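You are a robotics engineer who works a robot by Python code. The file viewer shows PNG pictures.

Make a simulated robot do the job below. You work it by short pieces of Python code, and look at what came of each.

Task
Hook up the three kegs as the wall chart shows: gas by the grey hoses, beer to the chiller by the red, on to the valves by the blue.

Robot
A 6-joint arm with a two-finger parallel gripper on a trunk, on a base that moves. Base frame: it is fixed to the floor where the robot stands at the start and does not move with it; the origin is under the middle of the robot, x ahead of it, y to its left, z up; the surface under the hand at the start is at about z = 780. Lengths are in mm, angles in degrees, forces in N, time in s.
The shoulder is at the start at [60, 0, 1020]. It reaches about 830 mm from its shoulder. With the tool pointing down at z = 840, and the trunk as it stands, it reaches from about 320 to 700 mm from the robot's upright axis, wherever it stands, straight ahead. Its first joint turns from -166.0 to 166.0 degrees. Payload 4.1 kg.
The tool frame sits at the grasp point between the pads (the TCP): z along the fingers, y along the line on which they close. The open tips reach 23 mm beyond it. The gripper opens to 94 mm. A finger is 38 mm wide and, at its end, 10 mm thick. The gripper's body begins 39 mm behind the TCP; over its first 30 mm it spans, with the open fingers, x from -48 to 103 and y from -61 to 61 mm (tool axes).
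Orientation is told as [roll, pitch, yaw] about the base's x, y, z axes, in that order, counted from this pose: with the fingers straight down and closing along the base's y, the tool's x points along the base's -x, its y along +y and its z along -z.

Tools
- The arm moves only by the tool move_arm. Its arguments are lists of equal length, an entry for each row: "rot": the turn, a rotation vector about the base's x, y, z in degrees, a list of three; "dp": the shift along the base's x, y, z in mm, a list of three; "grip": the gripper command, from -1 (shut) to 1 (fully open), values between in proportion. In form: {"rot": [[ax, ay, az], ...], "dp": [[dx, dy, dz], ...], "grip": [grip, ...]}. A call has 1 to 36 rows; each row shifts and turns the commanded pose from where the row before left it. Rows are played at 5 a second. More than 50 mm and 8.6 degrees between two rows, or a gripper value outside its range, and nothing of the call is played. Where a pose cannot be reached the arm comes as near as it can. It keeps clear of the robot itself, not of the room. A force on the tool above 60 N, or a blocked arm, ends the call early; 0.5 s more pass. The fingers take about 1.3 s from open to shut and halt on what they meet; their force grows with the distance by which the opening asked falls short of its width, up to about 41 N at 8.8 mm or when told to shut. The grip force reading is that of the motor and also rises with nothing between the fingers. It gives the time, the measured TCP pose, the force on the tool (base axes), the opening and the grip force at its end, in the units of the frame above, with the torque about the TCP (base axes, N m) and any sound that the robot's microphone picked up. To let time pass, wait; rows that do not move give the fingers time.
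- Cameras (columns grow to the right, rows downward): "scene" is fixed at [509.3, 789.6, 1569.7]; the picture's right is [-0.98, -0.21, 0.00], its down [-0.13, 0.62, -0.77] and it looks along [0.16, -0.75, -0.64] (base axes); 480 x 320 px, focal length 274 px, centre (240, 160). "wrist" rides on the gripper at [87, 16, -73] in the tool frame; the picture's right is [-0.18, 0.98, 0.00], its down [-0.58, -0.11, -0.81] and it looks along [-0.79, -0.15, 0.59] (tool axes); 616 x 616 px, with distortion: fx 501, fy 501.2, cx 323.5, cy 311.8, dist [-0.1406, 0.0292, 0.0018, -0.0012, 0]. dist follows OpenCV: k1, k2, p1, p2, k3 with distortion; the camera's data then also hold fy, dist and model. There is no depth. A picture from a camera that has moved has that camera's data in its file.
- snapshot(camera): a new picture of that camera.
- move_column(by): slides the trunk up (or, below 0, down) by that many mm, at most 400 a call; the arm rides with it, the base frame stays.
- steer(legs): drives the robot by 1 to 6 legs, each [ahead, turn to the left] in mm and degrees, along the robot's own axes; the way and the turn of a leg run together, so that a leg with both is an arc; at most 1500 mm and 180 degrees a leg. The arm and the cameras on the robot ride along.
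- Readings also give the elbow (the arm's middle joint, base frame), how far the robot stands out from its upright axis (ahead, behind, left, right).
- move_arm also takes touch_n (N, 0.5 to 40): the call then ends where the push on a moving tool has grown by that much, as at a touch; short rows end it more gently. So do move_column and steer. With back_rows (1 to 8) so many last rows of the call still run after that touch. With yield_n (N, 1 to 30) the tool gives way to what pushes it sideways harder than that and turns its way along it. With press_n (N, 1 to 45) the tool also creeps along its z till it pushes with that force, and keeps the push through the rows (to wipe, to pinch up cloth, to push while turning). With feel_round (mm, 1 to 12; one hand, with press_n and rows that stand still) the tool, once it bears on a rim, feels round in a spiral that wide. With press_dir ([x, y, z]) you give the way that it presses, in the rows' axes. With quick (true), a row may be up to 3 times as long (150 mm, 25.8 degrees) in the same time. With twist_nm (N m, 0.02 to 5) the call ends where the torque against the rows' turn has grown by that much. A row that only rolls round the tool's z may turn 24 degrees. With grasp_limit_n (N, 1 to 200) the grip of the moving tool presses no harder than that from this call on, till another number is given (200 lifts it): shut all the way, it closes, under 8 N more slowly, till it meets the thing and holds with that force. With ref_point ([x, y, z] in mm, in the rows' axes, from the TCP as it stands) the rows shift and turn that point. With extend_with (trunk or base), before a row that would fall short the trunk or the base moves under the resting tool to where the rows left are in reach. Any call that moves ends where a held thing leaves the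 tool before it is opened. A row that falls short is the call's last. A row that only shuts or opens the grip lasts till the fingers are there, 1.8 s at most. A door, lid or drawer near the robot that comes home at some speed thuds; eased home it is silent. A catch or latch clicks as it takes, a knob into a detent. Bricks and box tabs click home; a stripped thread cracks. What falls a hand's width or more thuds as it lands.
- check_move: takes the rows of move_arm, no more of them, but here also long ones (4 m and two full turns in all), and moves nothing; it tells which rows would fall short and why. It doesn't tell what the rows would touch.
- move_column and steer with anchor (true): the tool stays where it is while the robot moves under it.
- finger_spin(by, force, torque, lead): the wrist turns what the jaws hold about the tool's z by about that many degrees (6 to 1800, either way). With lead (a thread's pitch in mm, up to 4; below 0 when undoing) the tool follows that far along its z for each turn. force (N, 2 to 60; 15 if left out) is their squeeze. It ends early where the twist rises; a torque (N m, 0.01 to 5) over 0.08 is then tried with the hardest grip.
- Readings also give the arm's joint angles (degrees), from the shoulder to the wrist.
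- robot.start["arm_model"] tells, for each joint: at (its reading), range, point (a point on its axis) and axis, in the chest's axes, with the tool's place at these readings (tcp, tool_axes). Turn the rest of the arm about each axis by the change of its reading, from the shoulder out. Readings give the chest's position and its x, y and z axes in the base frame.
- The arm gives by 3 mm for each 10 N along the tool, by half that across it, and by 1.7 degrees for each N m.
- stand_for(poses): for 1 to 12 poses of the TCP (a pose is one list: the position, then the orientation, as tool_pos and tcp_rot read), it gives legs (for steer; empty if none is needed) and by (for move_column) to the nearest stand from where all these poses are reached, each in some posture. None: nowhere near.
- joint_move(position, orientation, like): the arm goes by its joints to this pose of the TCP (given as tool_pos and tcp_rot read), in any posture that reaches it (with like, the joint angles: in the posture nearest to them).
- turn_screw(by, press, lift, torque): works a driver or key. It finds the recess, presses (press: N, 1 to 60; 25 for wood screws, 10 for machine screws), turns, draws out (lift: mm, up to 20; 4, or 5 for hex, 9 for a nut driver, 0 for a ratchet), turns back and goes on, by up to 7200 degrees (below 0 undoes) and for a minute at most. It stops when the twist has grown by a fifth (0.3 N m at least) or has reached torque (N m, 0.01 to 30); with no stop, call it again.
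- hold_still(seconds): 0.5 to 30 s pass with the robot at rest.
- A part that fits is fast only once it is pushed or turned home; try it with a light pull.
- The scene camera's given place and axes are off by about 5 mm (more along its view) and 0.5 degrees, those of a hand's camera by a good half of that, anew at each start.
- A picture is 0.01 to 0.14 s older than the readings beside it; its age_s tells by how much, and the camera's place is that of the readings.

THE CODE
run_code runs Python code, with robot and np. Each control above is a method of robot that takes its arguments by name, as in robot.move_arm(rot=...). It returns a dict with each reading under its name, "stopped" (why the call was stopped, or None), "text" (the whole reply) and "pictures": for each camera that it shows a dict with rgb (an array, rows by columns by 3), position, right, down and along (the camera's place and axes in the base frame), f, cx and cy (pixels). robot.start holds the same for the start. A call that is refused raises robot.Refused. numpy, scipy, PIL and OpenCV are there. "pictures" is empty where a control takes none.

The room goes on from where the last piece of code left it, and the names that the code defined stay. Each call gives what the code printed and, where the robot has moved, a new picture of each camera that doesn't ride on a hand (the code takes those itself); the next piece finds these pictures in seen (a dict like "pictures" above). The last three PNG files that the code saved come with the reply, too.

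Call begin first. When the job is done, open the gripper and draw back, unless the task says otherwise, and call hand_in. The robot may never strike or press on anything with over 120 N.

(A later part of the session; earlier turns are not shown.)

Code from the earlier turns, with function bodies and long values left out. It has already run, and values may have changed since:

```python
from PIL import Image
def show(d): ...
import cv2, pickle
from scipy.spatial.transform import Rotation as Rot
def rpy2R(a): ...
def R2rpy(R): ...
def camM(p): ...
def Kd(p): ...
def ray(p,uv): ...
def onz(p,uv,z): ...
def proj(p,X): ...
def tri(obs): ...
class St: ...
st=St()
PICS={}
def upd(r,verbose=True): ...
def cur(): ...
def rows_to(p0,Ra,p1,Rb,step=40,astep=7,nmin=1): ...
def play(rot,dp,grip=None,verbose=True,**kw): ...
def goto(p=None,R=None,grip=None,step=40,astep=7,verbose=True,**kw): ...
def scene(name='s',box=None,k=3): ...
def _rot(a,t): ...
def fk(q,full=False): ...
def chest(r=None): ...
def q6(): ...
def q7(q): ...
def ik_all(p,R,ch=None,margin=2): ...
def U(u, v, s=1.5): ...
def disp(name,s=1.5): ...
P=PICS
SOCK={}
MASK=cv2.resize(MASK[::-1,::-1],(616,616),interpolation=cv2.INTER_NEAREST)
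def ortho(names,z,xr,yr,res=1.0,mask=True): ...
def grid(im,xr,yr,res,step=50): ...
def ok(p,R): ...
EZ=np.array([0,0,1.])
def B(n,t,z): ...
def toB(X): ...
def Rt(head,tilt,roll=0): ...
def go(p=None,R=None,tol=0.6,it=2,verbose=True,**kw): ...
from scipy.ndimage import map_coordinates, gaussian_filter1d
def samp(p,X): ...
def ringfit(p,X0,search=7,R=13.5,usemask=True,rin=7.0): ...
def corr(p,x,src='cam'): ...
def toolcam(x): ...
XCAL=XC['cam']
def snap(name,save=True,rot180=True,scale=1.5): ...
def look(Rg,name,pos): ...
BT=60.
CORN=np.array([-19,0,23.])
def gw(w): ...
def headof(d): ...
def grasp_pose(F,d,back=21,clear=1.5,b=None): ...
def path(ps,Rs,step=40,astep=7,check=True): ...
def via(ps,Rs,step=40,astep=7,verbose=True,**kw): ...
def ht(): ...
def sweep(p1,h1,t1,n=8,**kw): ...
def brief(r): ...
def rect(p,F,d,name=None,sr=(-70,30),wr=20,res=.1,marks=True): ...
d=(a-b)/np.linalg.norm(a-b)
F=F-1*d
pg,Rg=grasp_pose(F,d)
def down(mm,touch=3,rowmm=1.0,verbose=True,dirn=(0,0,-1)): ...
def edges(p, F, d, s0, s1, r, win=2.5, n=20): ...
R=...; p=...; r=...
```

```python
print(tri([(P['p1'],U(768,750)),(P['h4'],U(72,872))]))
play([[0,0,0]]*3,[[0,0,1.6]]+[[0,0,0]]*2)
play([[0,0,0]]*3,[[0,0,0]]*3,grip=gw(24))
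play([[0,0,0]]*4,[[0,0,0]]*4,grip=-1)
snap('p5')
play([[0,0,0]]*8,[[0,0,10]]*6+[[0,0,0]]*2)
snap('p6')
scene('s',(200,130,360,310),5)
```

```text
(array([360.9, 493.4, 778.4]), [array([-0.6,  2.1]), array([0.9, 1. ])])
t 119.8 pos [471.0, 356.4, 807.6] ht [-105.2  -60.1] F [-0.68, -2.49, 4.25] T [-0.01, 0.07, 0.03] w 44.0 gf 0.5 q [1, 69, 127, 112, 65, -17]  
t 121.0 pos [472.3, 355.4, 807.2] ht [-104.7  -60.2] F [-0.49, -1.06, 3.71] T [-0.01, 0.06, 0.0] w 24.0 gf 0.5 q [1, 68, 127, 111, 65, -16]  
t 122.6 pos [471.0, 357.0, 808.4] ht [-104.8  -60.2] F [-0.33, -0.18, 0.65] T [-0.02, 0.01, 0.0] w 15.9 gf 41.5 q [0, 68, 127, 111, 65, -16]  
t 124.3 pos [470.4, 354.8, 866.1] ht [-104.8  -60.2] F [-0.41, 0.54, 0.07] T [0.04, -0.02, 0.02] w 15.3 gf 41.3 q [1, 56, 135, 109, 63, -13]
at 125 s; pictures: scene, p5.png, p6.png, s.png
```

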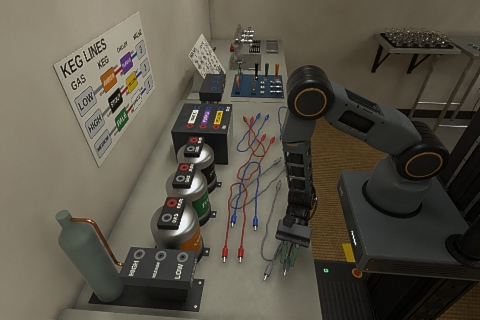

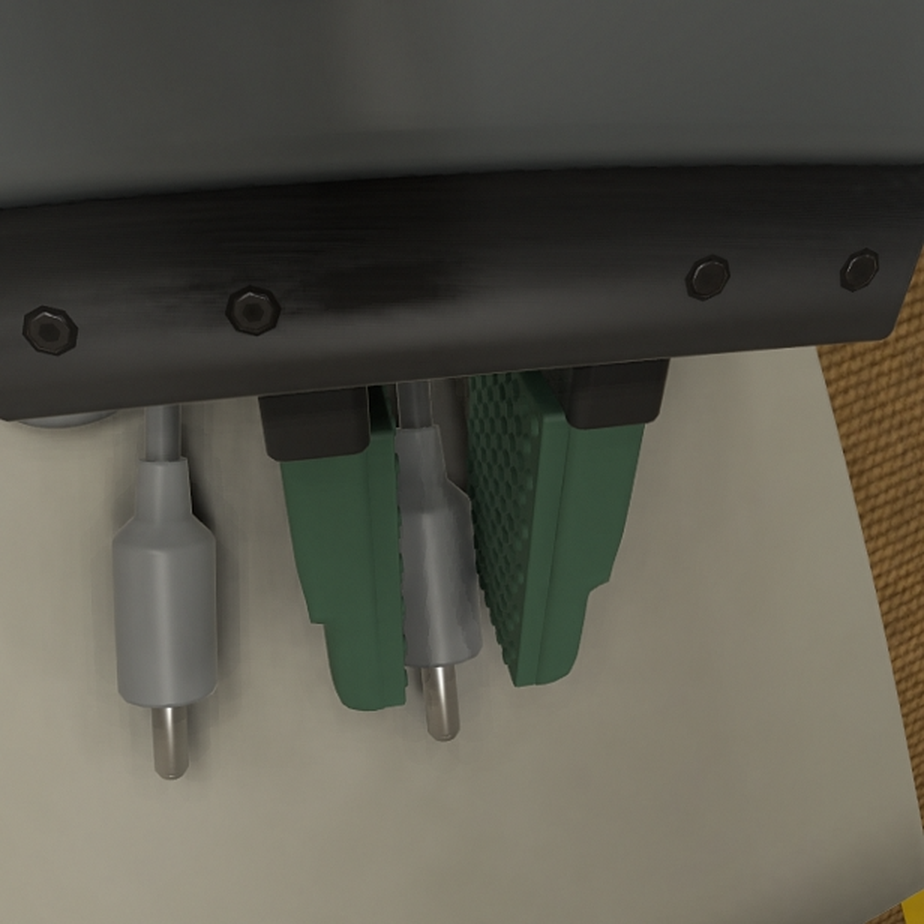

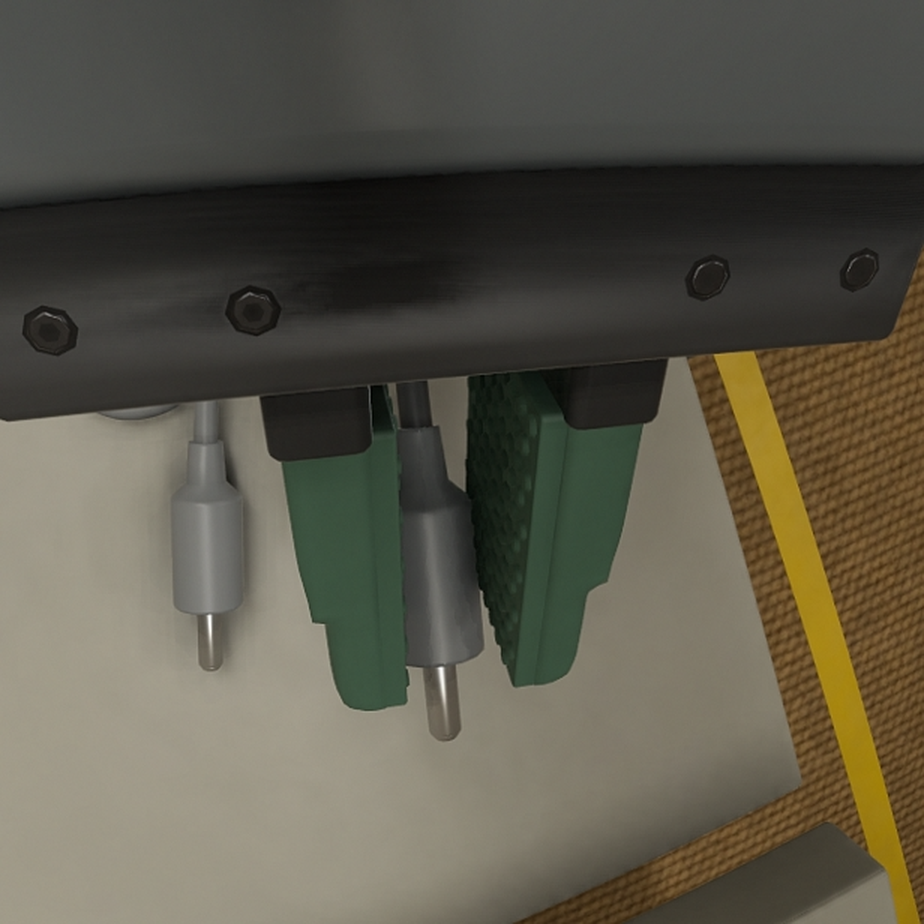

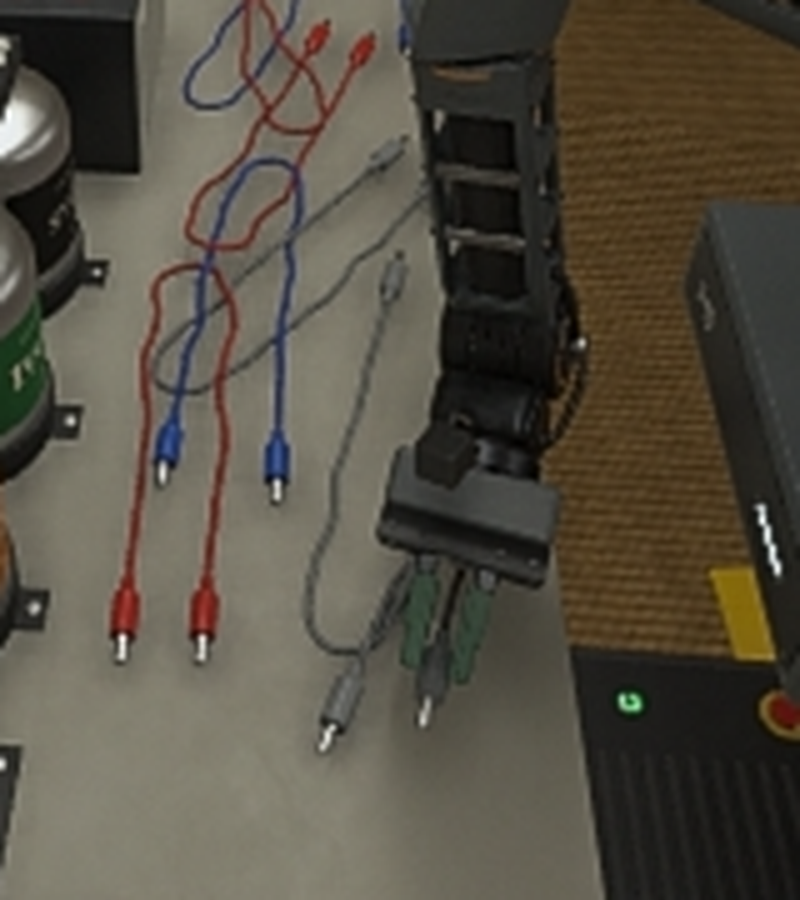

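```python
sweep(B(540,270,980),-95,-40,step=20,astep=4)
sweep(B(600,250,1080),-40,20,step=20,astep=4)
snap('p7'); scene('s',(100,80,380,320),4)
```

```text
B [542.4 271.3 981.3] t 126.8 pos [500.6, 342.4, 981.3] ht [-95.1 -39.9] F [0.25, -0.41, 0.1] T [0.02, 0.04, -0.01] w 15.3 gf 41.4 q [-3, 24, 137, 74, 42, 30]  
B [ 598.5  247.7 1078.4] t 132.4 pos [559.4, 326.6, 1078.4] ht [-40.1  19.8] F [-0.02, 0.02, -0.65] T [0.03, 0.01, 0.0] w 15.3 gf 41.1 q [-24, 9, 125, -28, 40, 84]
at 135 s; pictures: scene, p7.png, s.png
```

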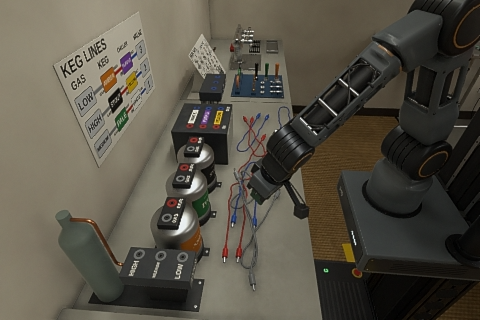

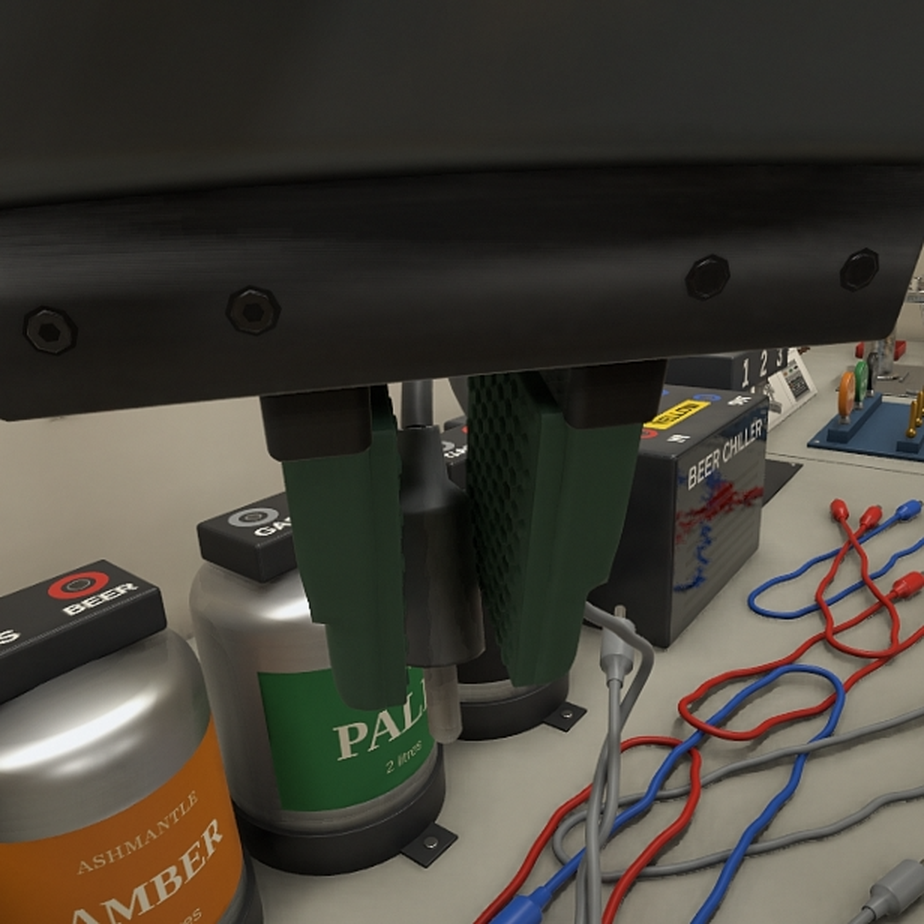

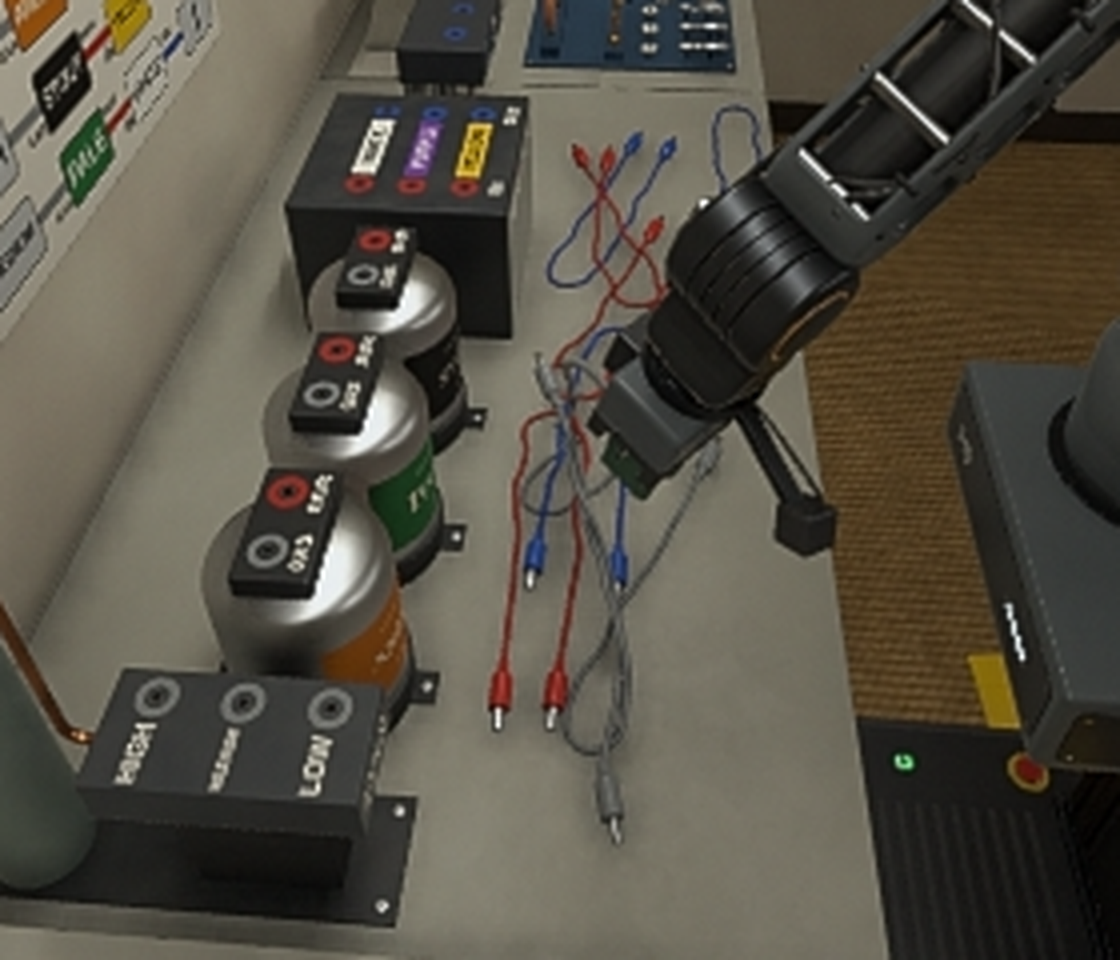

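```python
tip,e=tri([(PICS['p3'],U(172,786)),(PICS['g1'],U(171,474)),(PICS['p6'],U(211,670))]); print(tip,e)
rear,e=tri([(PICS['p5'],U(165,461)),(PICS['g1'],U(337,530)),(PICS['p6'],U(207,441))]); print(rear,e)
dd=(tip-rear)/np.linalg.norm(tip-rear); print(np.linalg.norm(tip-rear),dd)
ims=[]
for nm in ['g1','p5','p6']:
    p=PICS[nm]; s_,o,e=edges(p,tip-18*dd,dd,-26,-4,9); print(nm,np.median(o[1]-o[0]),np.std(o,1), ray(p,proj(p,tip)))
    ims.append(rect(p,tip-18*dd,dd,wr=15))
Image.fromarray(np.vstack(ims)).save('r1.png')
```

```text
[529.1 399.7 786.4] [array([-4.7,  2.4]), array([2.3, 0.9]), array([4.1, 1.4])]
[514.7 341.2 787.4] [array([-2.9,  0.9]), array([ 3., -0.]), array([3.7, 2.7])]
60.21027849987622 [ 0.2  1.  -0. ]
g1 17.799999999999983 [0.  0.6] [ 0.6  0.4 -0.7]
p5 17.94999999999998 [0. 0.] [ 0.3  0.4 -0.9]
p6 17.84999999999998 [0.1 0.2] [ 0.2  0.3 -0.9]
at 135 s; pictures: r1.png
```

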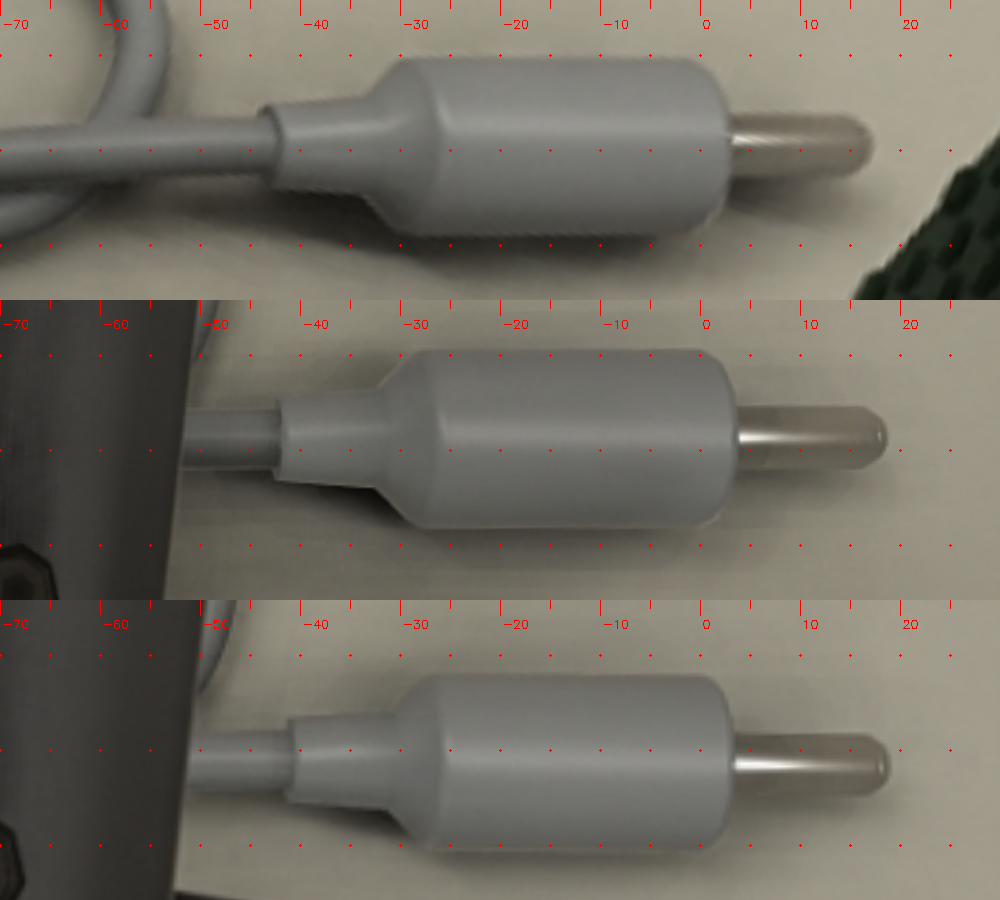

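```python
TC=toolcam(XCAL)
def incam(p):  # picture with the camera expressed in the tool frame
    q=dict(TC); q['rgb']=p['rgb']; return q
def dnom(b=None): b=np.radians(b or BT); return np.array([np.cos(b),0,np.sin(b)]), np.array([np.sin(b),0,-np.cos(b)])
DT,UT=dnom()
def inhand(uvtip,uvrear,depth=136.6):
    out=[]
    for uv in (uvtip,uvrear):
        r_=ray(TC,uv); out.append(TC['position']+r_*(-depth/(r_@UT)))
    return out
tip_t,rear_t=inhand(U(447,743),U(420,427)); print(tip_t,rear_t,np.linalg.norm(tip_t-rear_t),(tip_t-CORN)@UT,(tip_t-CORN)@DT)
PROF=[(18,0),(18,1.5),(15.6,3.1),(0,3.1),(0,8),(-1.2,9),(-28,9),(-32.5,5),(-42.5,4.2)]
def outline(im,p,Fp,d,k,off,col=(0,255,0)):
    v=Fp-p['position']; e=np.cross(d,v); e/=np.linalg.norm(e); f=np.cross(e,d)
    for sg in (-1,1):
        pts=np.array([Fp+s*d+sg*r*e for s,r in PROF]); 
        cv2.polylines(im,[(((proj(p,pts)-off+.5)*k-.5)*16).round().astype(np.int32)],False,col,1,cv2.LINE_AA,4)
def circ(im,p,X,r,k,off,col):
    a=np.linspace(0,2*np.pi,40); pts=X+r*np.c_[np.cos(a),np.sin(a),0*a]
    cv2.polylines(im,[(((proj(p,pts)-off+.5)*k-.5)*16).round().astype(np.int32)],False,col,1,cv2.LINE_AA,4)
def crop(p,box,k,g=.75):
    im=cv2.resize(p['rgb'][box[1]:box[3],box[0]:box[2]],None,fx=k,fy=k,interpolation=cv2.INTER_CUBIC); return (255*(im/255.)**g).astype(np.uint8)
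st.tip=tip_t; st.d=(tip_t-rear_t)/np.linalg.norm(tip_t-rear_t)
def ins_pose(X,h,head=0):
    R=Rt(head,90-BT); dw=R@st.d; ax=np.cross(dw,-EZ); R=Rot.from_rotvec(ax).as_matrix()@R
    return X+[0,0,h]-R@st.tip,R
pi_,Ri=ins_pose(SOCK['HIGH'],70); print(toB(pi_),ik_all(pi_,Ri))
sweep(B(720,380,1100),-10,28,step=20,astep=4)
scene('s',(100,80,380,320),4); snap('p8')
```

```text
[ 6.   0.1 57.6] [-25.4  -0.2   3.2] 62.76310102318924 4.34517570564207 42.420179962363726
[ 874.   359.2 1071.8] [array([-21.6,  52.5,  58.3, -15.8,  42. ,  30.1])]
B [ 719.3  381.4 1100.9] t 138.3 pos [660.9, 475.5, 1100.9] ht [-9.9 28.7] F [0.35, 0.29, -0.51] T [0.07, 0.04, 0.0] w 15.4 gf 41.0 q [-32, 28, 95, -30, 39, 62]
at 140 s; pictures: scene, s.png, p8.png
```

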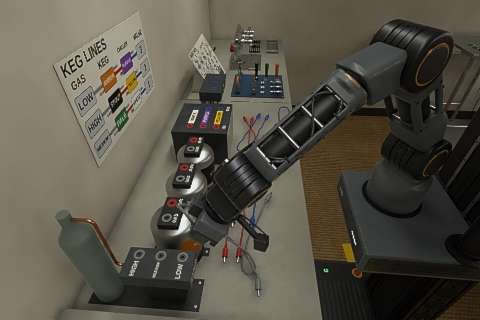

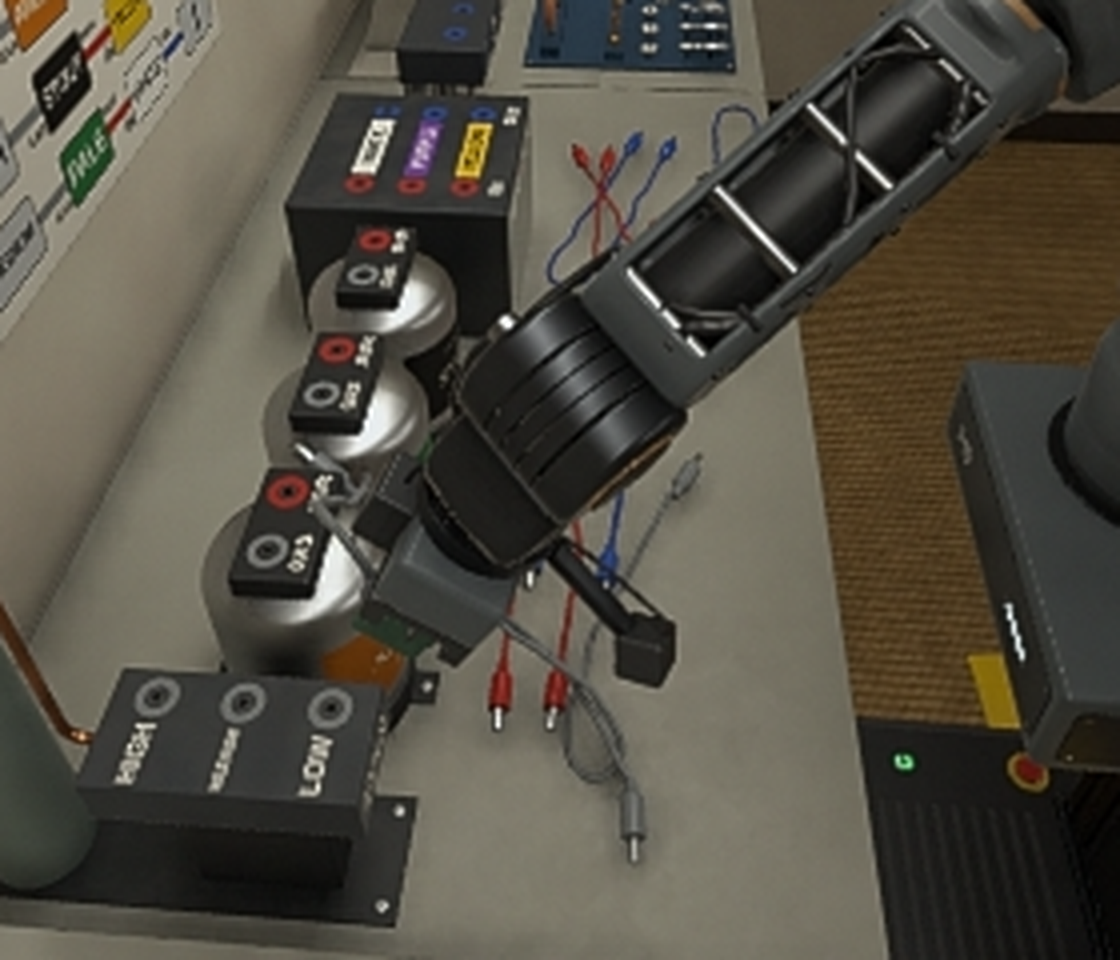

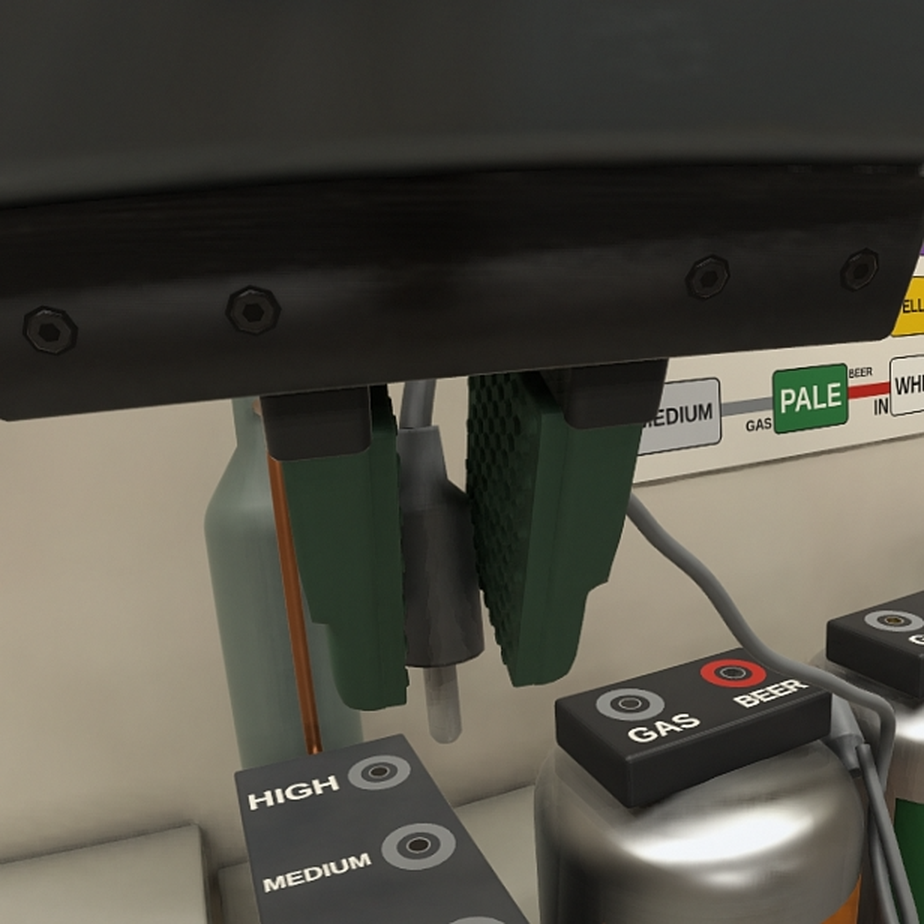

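```python
tip_t,rear_t=inhand(U(447,742),U(420,427),135.0); st.tip=tip_t; st.d=(tip_t-rear_t)/np.linalg.norm(tip_t-rear_t)
MASKOPEN=MASK.copy()
M2=np.zeros((924,924),np.uint8)
cv2.fillPoly(M2,[np.array([(0,0),(924,0),(924,350),(675,365),(612,590),(575,692),(490,695),(470,750),(420,750),(405,716),(330,716),(255,420),(0,430)])],1)
MASKH=cv2.resize(M2[::-1,::-1],(616,616),interpolation=cv2.INTER_NEAREST)
def aim(key,name='aim',save=True):
    global MASK
    p=snap(name,save=False); MASK=MASKH; f=ringfit(p,SOCK[key]); MASK=MASKOPEN
    # tip in the world, by way of the camera pose of this picture
    Rw=camM(p).T@camM(TC); tw=p['position']+Rw@(st.tip-TC['position']); dw=Rw@st.d
    X=SOCK[key].copy() if f is None else f['X']
    if f is not None: print('ring',toB(X),'R',round(f['R'],2),'score',round(f['score'],2),'n',f['n'])
    else: print('no ring fit')
    print('tip-socket (n,t,z)',toB(tw-X),'pin dir',np.round(np.degrees(toB(dw)[:2]),1))
    if save:
        box=(230,0,430,360);k=3.5; im=crop(p,box,k); off=np.array(box[:2])
        outline(im,p,tw-18*dw,dw,k,off); circ(im,p,np.r_[tw[:2],X[2]],3.1,k,off,(0,255,0))
        if f is not None: circ(im,p,X,f['R'],k,off,(255,255,0))
        Image.fromarray(im[::-1,::-1]).save(name+'.png')
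    st.aim=(tw,X,f,p); return tw-X
via(*zip(ins_pose(SOCK['HIGH'],75),ins_pose(SOCK['HIGH'],18)),step=15)
aim('HIGH'); scene('s',(100,80,380,320),4)
```

```text
B [ 876.8  357.1 1018.5] t 147.9 pos [820.2, 472.8, 1018.5] ht [-0.3 30. ] F [-0.14, 0.38, -0.82] T [0.01, 0.02, 0.03] w 15.3 gf 41.4 q [-22, 57, 60, -18, 37, 33]  
ring [897.2 360.9 948.9] R 13.25 score 0.8 n 72
tip-socket (n,t,z) [-0.5 -2.8 17.4] pin dir [-0.1 -0.2]
at 150 s; pictures: scene, aim.png, s.png
```

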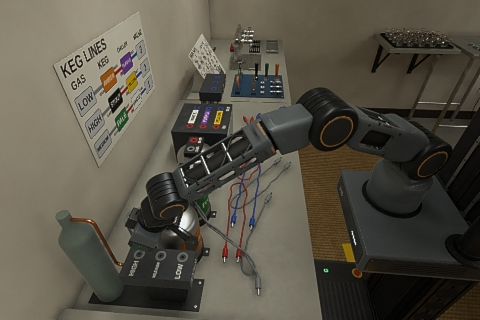

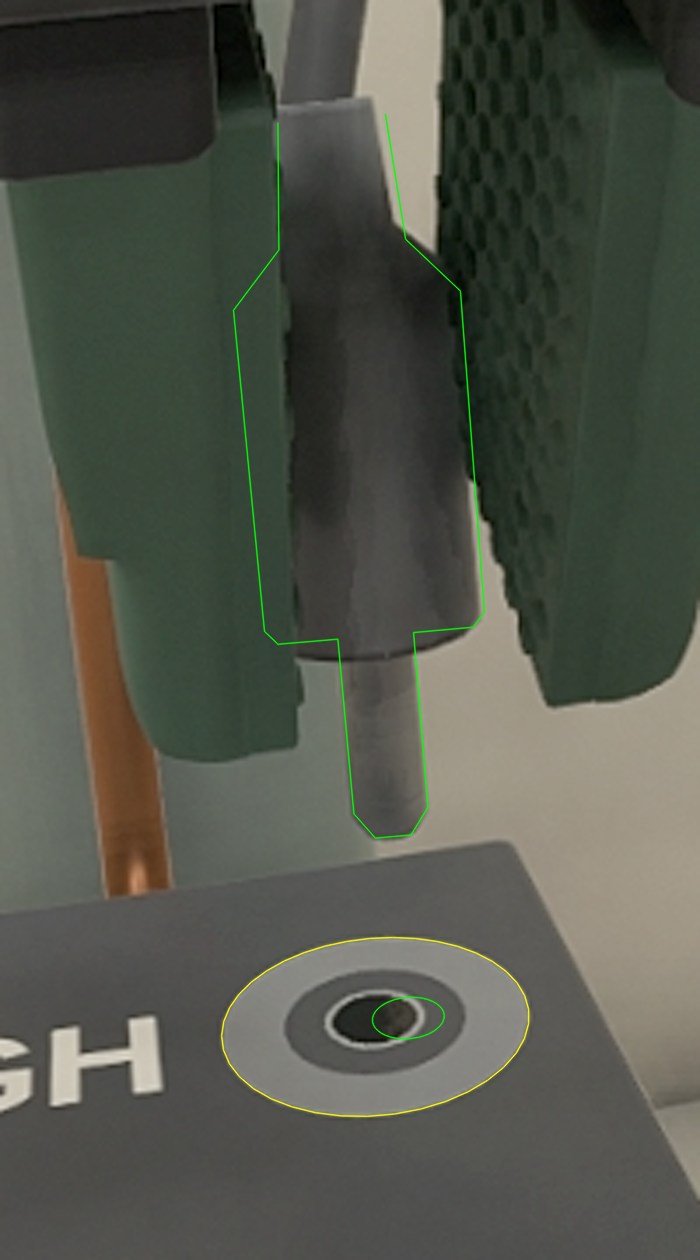

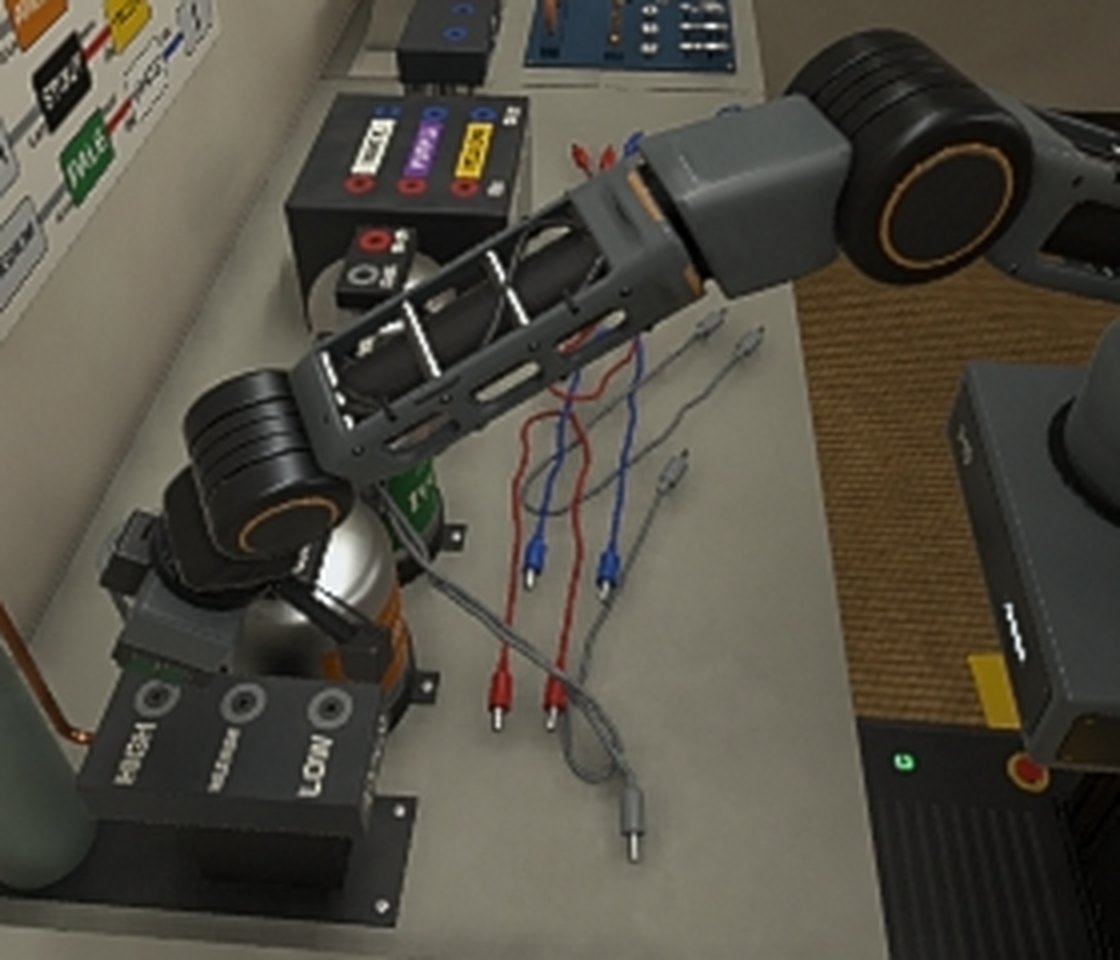

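```python
def rel(dp,rot=(0,0,0),n=1,still=2,verbose=False,**kw):
    return play([list(np.array(rot)/n)]*n+[[0,0,0]]*still,[list(np.array(dp,float)/n)]*n+[[0,0,0]]*still,kw.pop('grip',None),verbose,**kw)
tw,X,f,p=st.aim
rel(X+[0,0,5]-tw,n=2)
e=aim('HIGH',save=False)
rel([-e[0],-e[1],3-e[2]])
e=aim('HIGH')
```

```text
ring [897.6 360.8 948.9] R 13.27 score 0.69 n 60
tip-socket (n,t,z) [ 0.2 -0.1  3.7] pin dir [-0.1 -0.2]
ring [897.6 360.9 948.9] R 13.29 score 0.69 n 60
tip-socket (n,t,z) [ 0.2 -0.2  3.8] pin dir [-0.1 -0.2]
at 157 s; pictures: scene, aim.png
```

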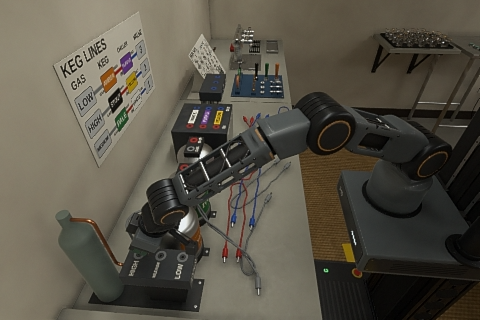

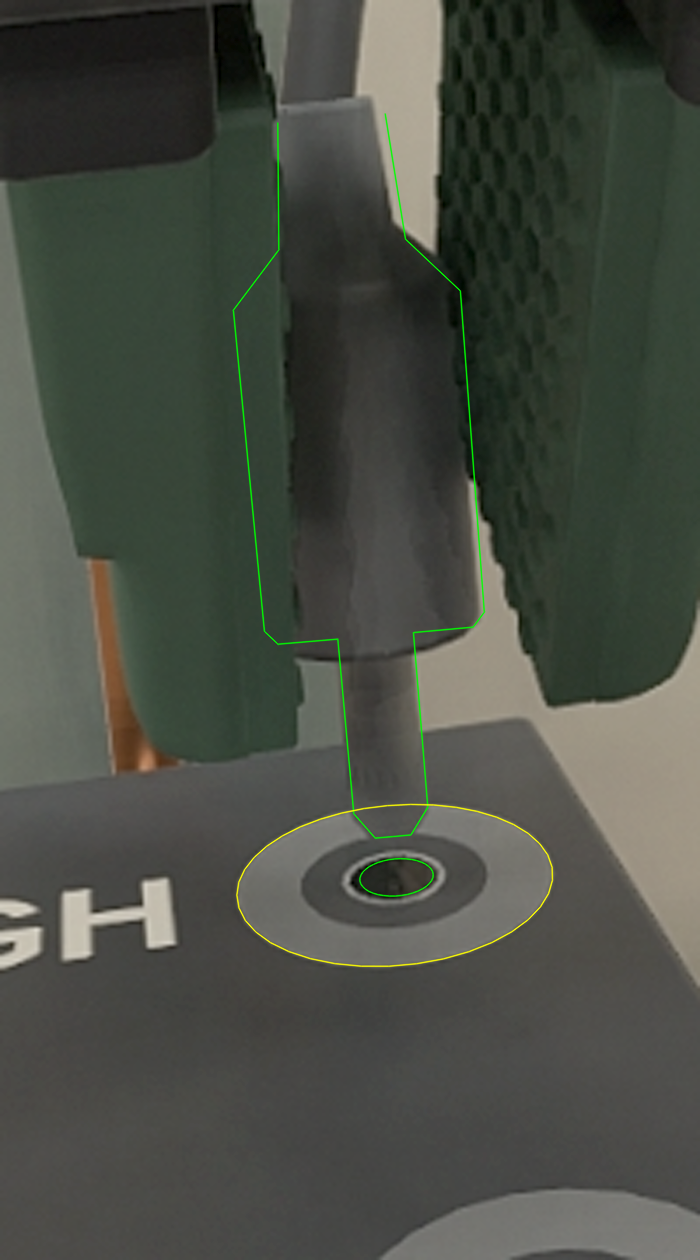

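```python
def sounds(r):
    known=('time','tool_pos','tcp_rot','wrist_','gripper_','joint angles','elbow','trunk travel','robot x','stands out','chest ','mean force','joints allow')
    return [l for l in r['text'].split('\n') if l.strip() and not l.startswith(known)]
def tipnow(): p,R=cur(); return p+R@st.tip
def steps(key,n,mm=1.5,fmax=5):
    for i in range(n):
        r=rel([0,0,-mm],still=3); f=np.array(r['mean force'])
        print('tip',toB(tipnow()-SOCK[key]),'F',toB(f),'T',r['wrist_torque'],r['gripper_width'],sounds(r))
        if f[2]>fmax or np.linalg.norm(f[:2])>6: break
print(toB(tipnow()-SOCK['HIGH']))
steps('HIGH',9); aim('HIGH')
```

```text
[0.2 0.8 4.2]
tip [0.2 0.8 4.2] F [-0.2  0.2  0.1] T [-0.02, 0.01, -0.04] 15.4 []
tip [0.3 2.2 2. ] F [-0.1 -0.1 -0.2] T [0.03, -0.02, 0.0] 15.4 []
tip [-1.   1.4 -1.2] F [ 0.4  0.2 -0.4] T [0.0, 0.04, 0.01] 15.4 []
tip [ 0.4  0.3 -2.4] F [-0.1  0.  -0.2] T [0.02, -0.02, 0.0] 15.4 []
tip [-0.6  1.8 -2.5] F [ 0.   0.1 -0.3] T [0.01, 0.02, -0.02] 15.4 []
tip [-0.5  1.6 -4. ] F [-0.2 -0.5  2. ] T [-0.01, -0.05, -0.02] 15.3 []
tip [-0.5  1.5 -4. ] F [0.1 1.  4.2] T [0.06, -0.1, 0.01] 15.3 []
tip [-0.4  1.4 -4.1] F [-0.8  1.2  6.6] T [0.11, -0.06, 0.01] 15.3 []
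ring [899.4 359.5 948.9] R 13.41 score 0.64 n 52
tip-socket (n,t,z) [-0.9  0.3 -2.5] pin dir [0.1 0.1]
at 165 s; pictures: scene, aim.png
```

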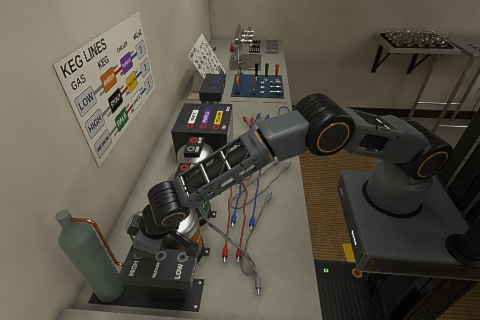

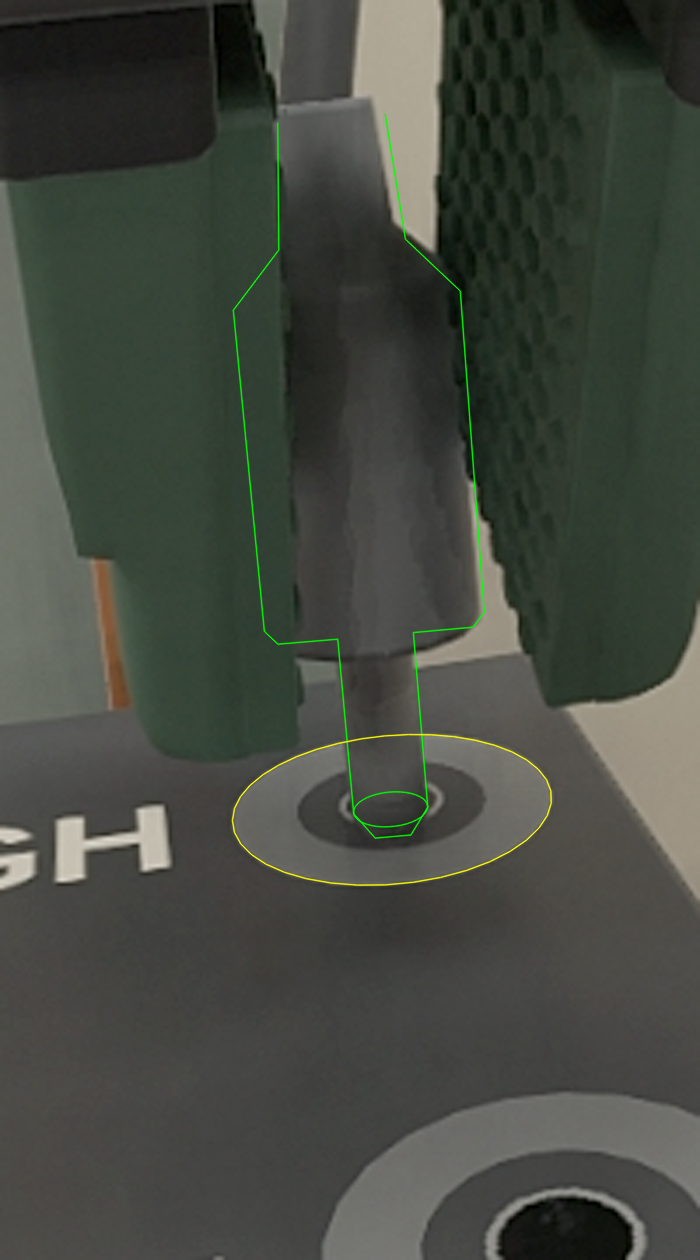

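```python
p=PICS['aim']
Image.fromarray(crop(p,(265,80,375,200),8,.6)[::-1,::-1]).save('z.png')
Ts=[];Fs=[]
for i in range(6):
    r=robot.hold_still(seconds=.5); Ts.append(r['wrist_torque']); Fs.append(r.get('mean force',r['wrist_force']))
print(np.round(Ts,3).tolist(),np.mean(Fs,0)); upd(r)
```

```text
[[0.09, -0.09, 0.04], [0.09, -0.08, 0.02], [0.09, -0.1, -0.05], [0.1, -0.08, 0.0], [0.07, -0.09, -0.02], [0.09, -0.09, 0.0]] [-0.5  1.2  7. ]
t 168.0 pos [819.1, 475.9, 998.2] ht [-0.3 30. ] F [-0.17, 1.01, 7.02] T [0.09, -0.09, 0.0] w 15.3 gf 41.0 q [-22, 59, 59, -19, 35, 34]
at 168 s; pictures: scene, z.png
```

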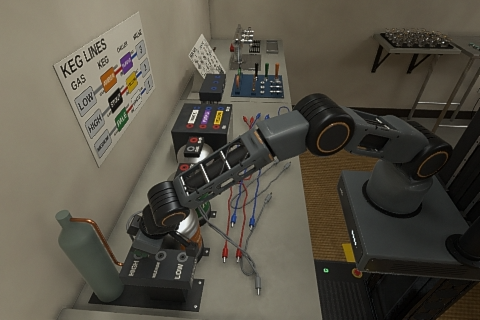

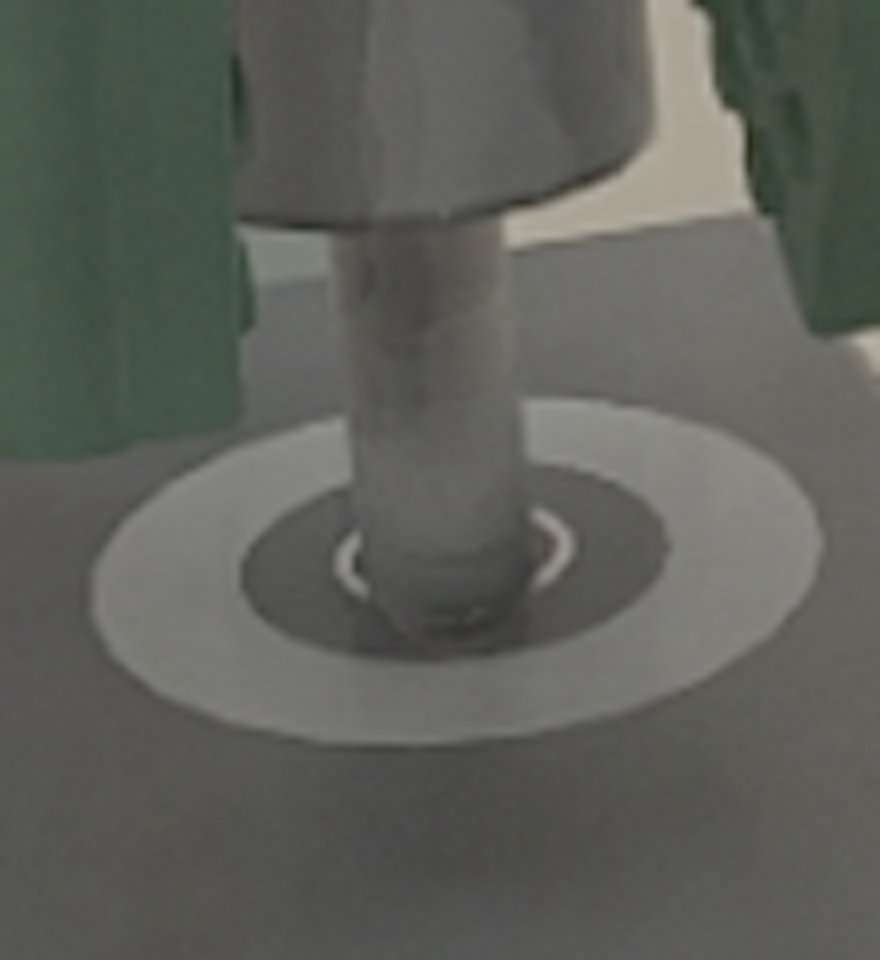

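```python
DEPTH=130.7
tip_t,rear_t=inhand(U(447,742),U(418,427),DEPTH); st.tip=tip_t; st.d=(tip_t-rear_t)/np.linalg.norm(tip_t-rear_t); print(st.tip,st.d)
rel([0,0,10],n=2)
e=aim('HIGH',save=False)
rel([-e[0],-e[1],0],n=1)
rel([0,0,-2]); e=aim('HIGH',save=False)
if np.abs(e[:2]).max()>.8: rel([-e[0],-e[1],0]); e=aim('HIGH',save=False)
steps('HIGH',12); aim('HIGH')
```

```text
[ 9.4  0.9 51.7] [ 0.5 -0.   0.9]
ring [895.  360.1 948.9] R 13.09 score 0.63 n 59
tip-socket (n,t,z) [-2.4  0.3  3.4] pin dir [-0.4 -0.4]
ring [897.2 360.7 948.9] R 13.3 score 0.68 n 59
tip-socket (n,t,z) [-2.5  0.3  3.8] pin dir [-0.4 -0.5]
ring [895.9 360.4 948.9] R 13.12 score 0.61 n 60
tip-socket (n,t,z) [2.2 0.2 2.8] pin dir [-0.4 -0.3]
tip [0.9 1.9 3.9] F [-0.4  0.2 -0. ] T [0.01, 0.0, 0.0] 15.4 []
tip [0.9 2.  1.4] F [-0.4  0.   0. ] T [0.01, -0.01, 0.01] 15.4 []
tip [ 1.1  2.9 -0.5] F [-0.3 -0.1 -0.1] T [0.01, 0.01, -0.05] 15.4 []
tip [ 1.8  2.  -0.7] F [-0.2  0.   0. ] T [-0.02, 0.02, -0.02] 15.4 []
tip [ 1.6  1.3 -3. ] F [-1.5  0.1  1. ] T [0.01, 0.05, -0.02] 15.3 []
tip [ 2.1  0.9 -4.9] F [-1.8 -0.4  0. ] T [-0.02, 0.11, -0.04] 15.3 []
tip [ 2.2  0.7 -5.2] F [-0.7  1.5  1.4] T [0.08, 0.02, 0.02] 15.4 []
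tip [ 1.6  1.4 -6.7] F [-2.   0.8  3.9] T [0.03, 0.04, 0.0] 15.3 []
tip [ 1.   0.9 -7. ] F [-1.3  0.1  5. ] T [0.03, -0.04, -0.01] 15.3 []
tip [  1.3   2.2 -10.4] F [-0.3 -0.1  3.9] T [-0.02, -0.08, -0.01] 15.3 []
tip [  1.6   1.3 -11. ] F [-0.1  1.6  3.9] T [0.08, -0.05, 0.02] 15.3 []
tip [  1.1   1.3 -11.7] F [-0.8  2.   6.2] T [0.13, -0.1, -0.03] 15.3 []
no ring fit
tip-socket (n,t,z) [ -0.    1.1 -12.6] pin dir [-0.1 -0.3]
at 182 s; pictures: scene, aim.png
```

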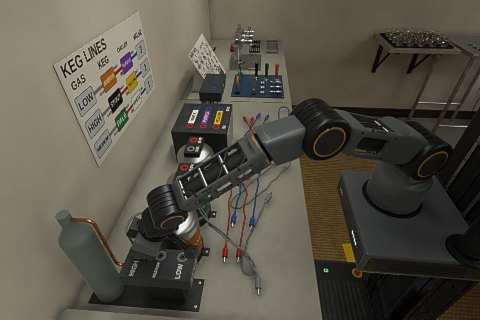

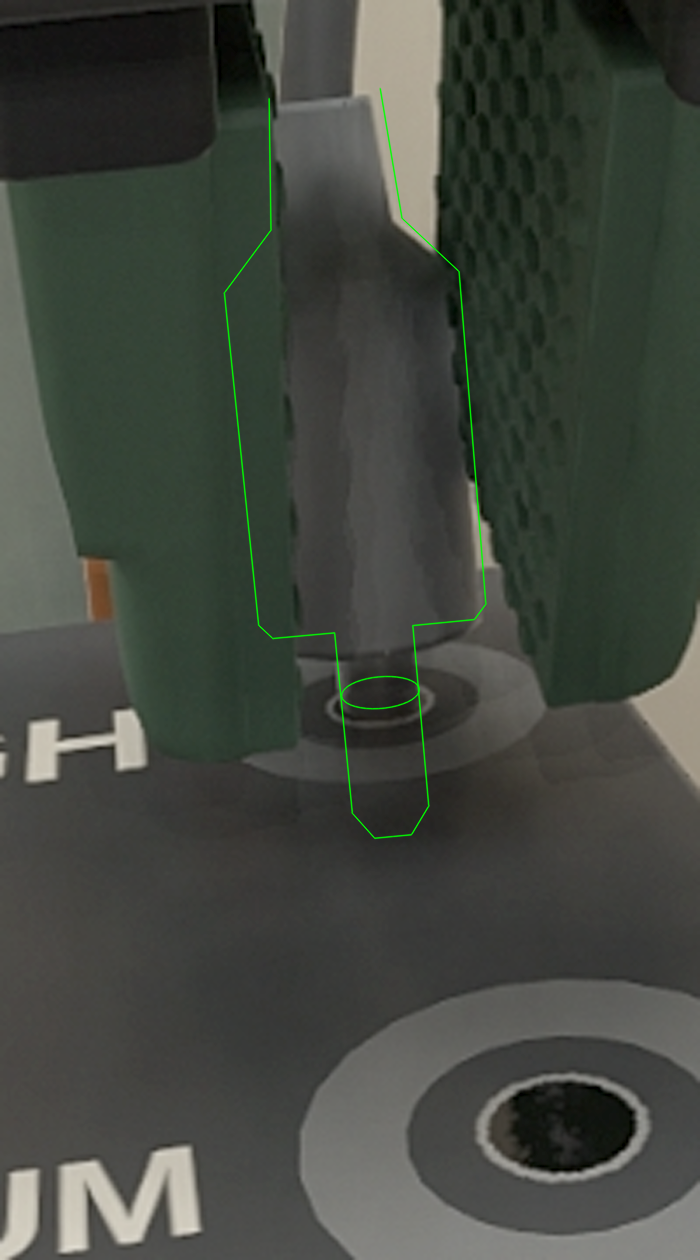

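```python
steps('HIGH',12,1.5,22); aim('HIGH')
```

```text
tip [  1.1   1.4 -11.9] F [-0.8  0.4  8.2] T [0.04, -0.14, 0.0] 15.3 []
tip [  1.1   1.4 -11.9] F [-0.9 -0.   8.2] T [0.01, -0.15, -0.05] 15.3 []
tip [  1.1   0.9 -12. ] F [-1.6 -0.3 10.7] T [0.03, -0.16, -0.03] 15.3 []
tip [  0.4   1.8 -12.9] F [-2.3 -0.6 12.3] T [0.05, -0.21, 0.0] 15.3 []
tip [  1.2   0.8 -13.3] F [-2.4  0.2 13.7] T [0.05, -0.22, -0.03] 15.3 []
tip [  1.2   0.9 -13.8] F [-3.2 -0.8 15.1] T [-0.02, -0.28, -0.02] 15.3 []
tip [  0.8   2.4 -14.8] F [-3.4 -1.3 16.1] T [0.0, -0.3, -0.03] 15.3 []
tip [  1.    1.4 -17.5] F [-2.9 -1.5 14. ] T [-0.01, -0.27, -0.04] 15.3 []
tip [  1.4   0.3 -17.7] F [-5.4 -1.5 15.1] T [0.0, -0.26, -0.06] 15.3 ['heard: snap']
tip [  1.3   0.3 -17.8] F [-6.1 -1.4 16.9] T [-0.01, -0.27, -0.03] 15.3 []
no ring fit
tip-socket (n,t,z) [ -0.8   2.3 -20. ] pin dir [ 0.6 -0.4]
at 191 s; pictures: scene, aim.png
```

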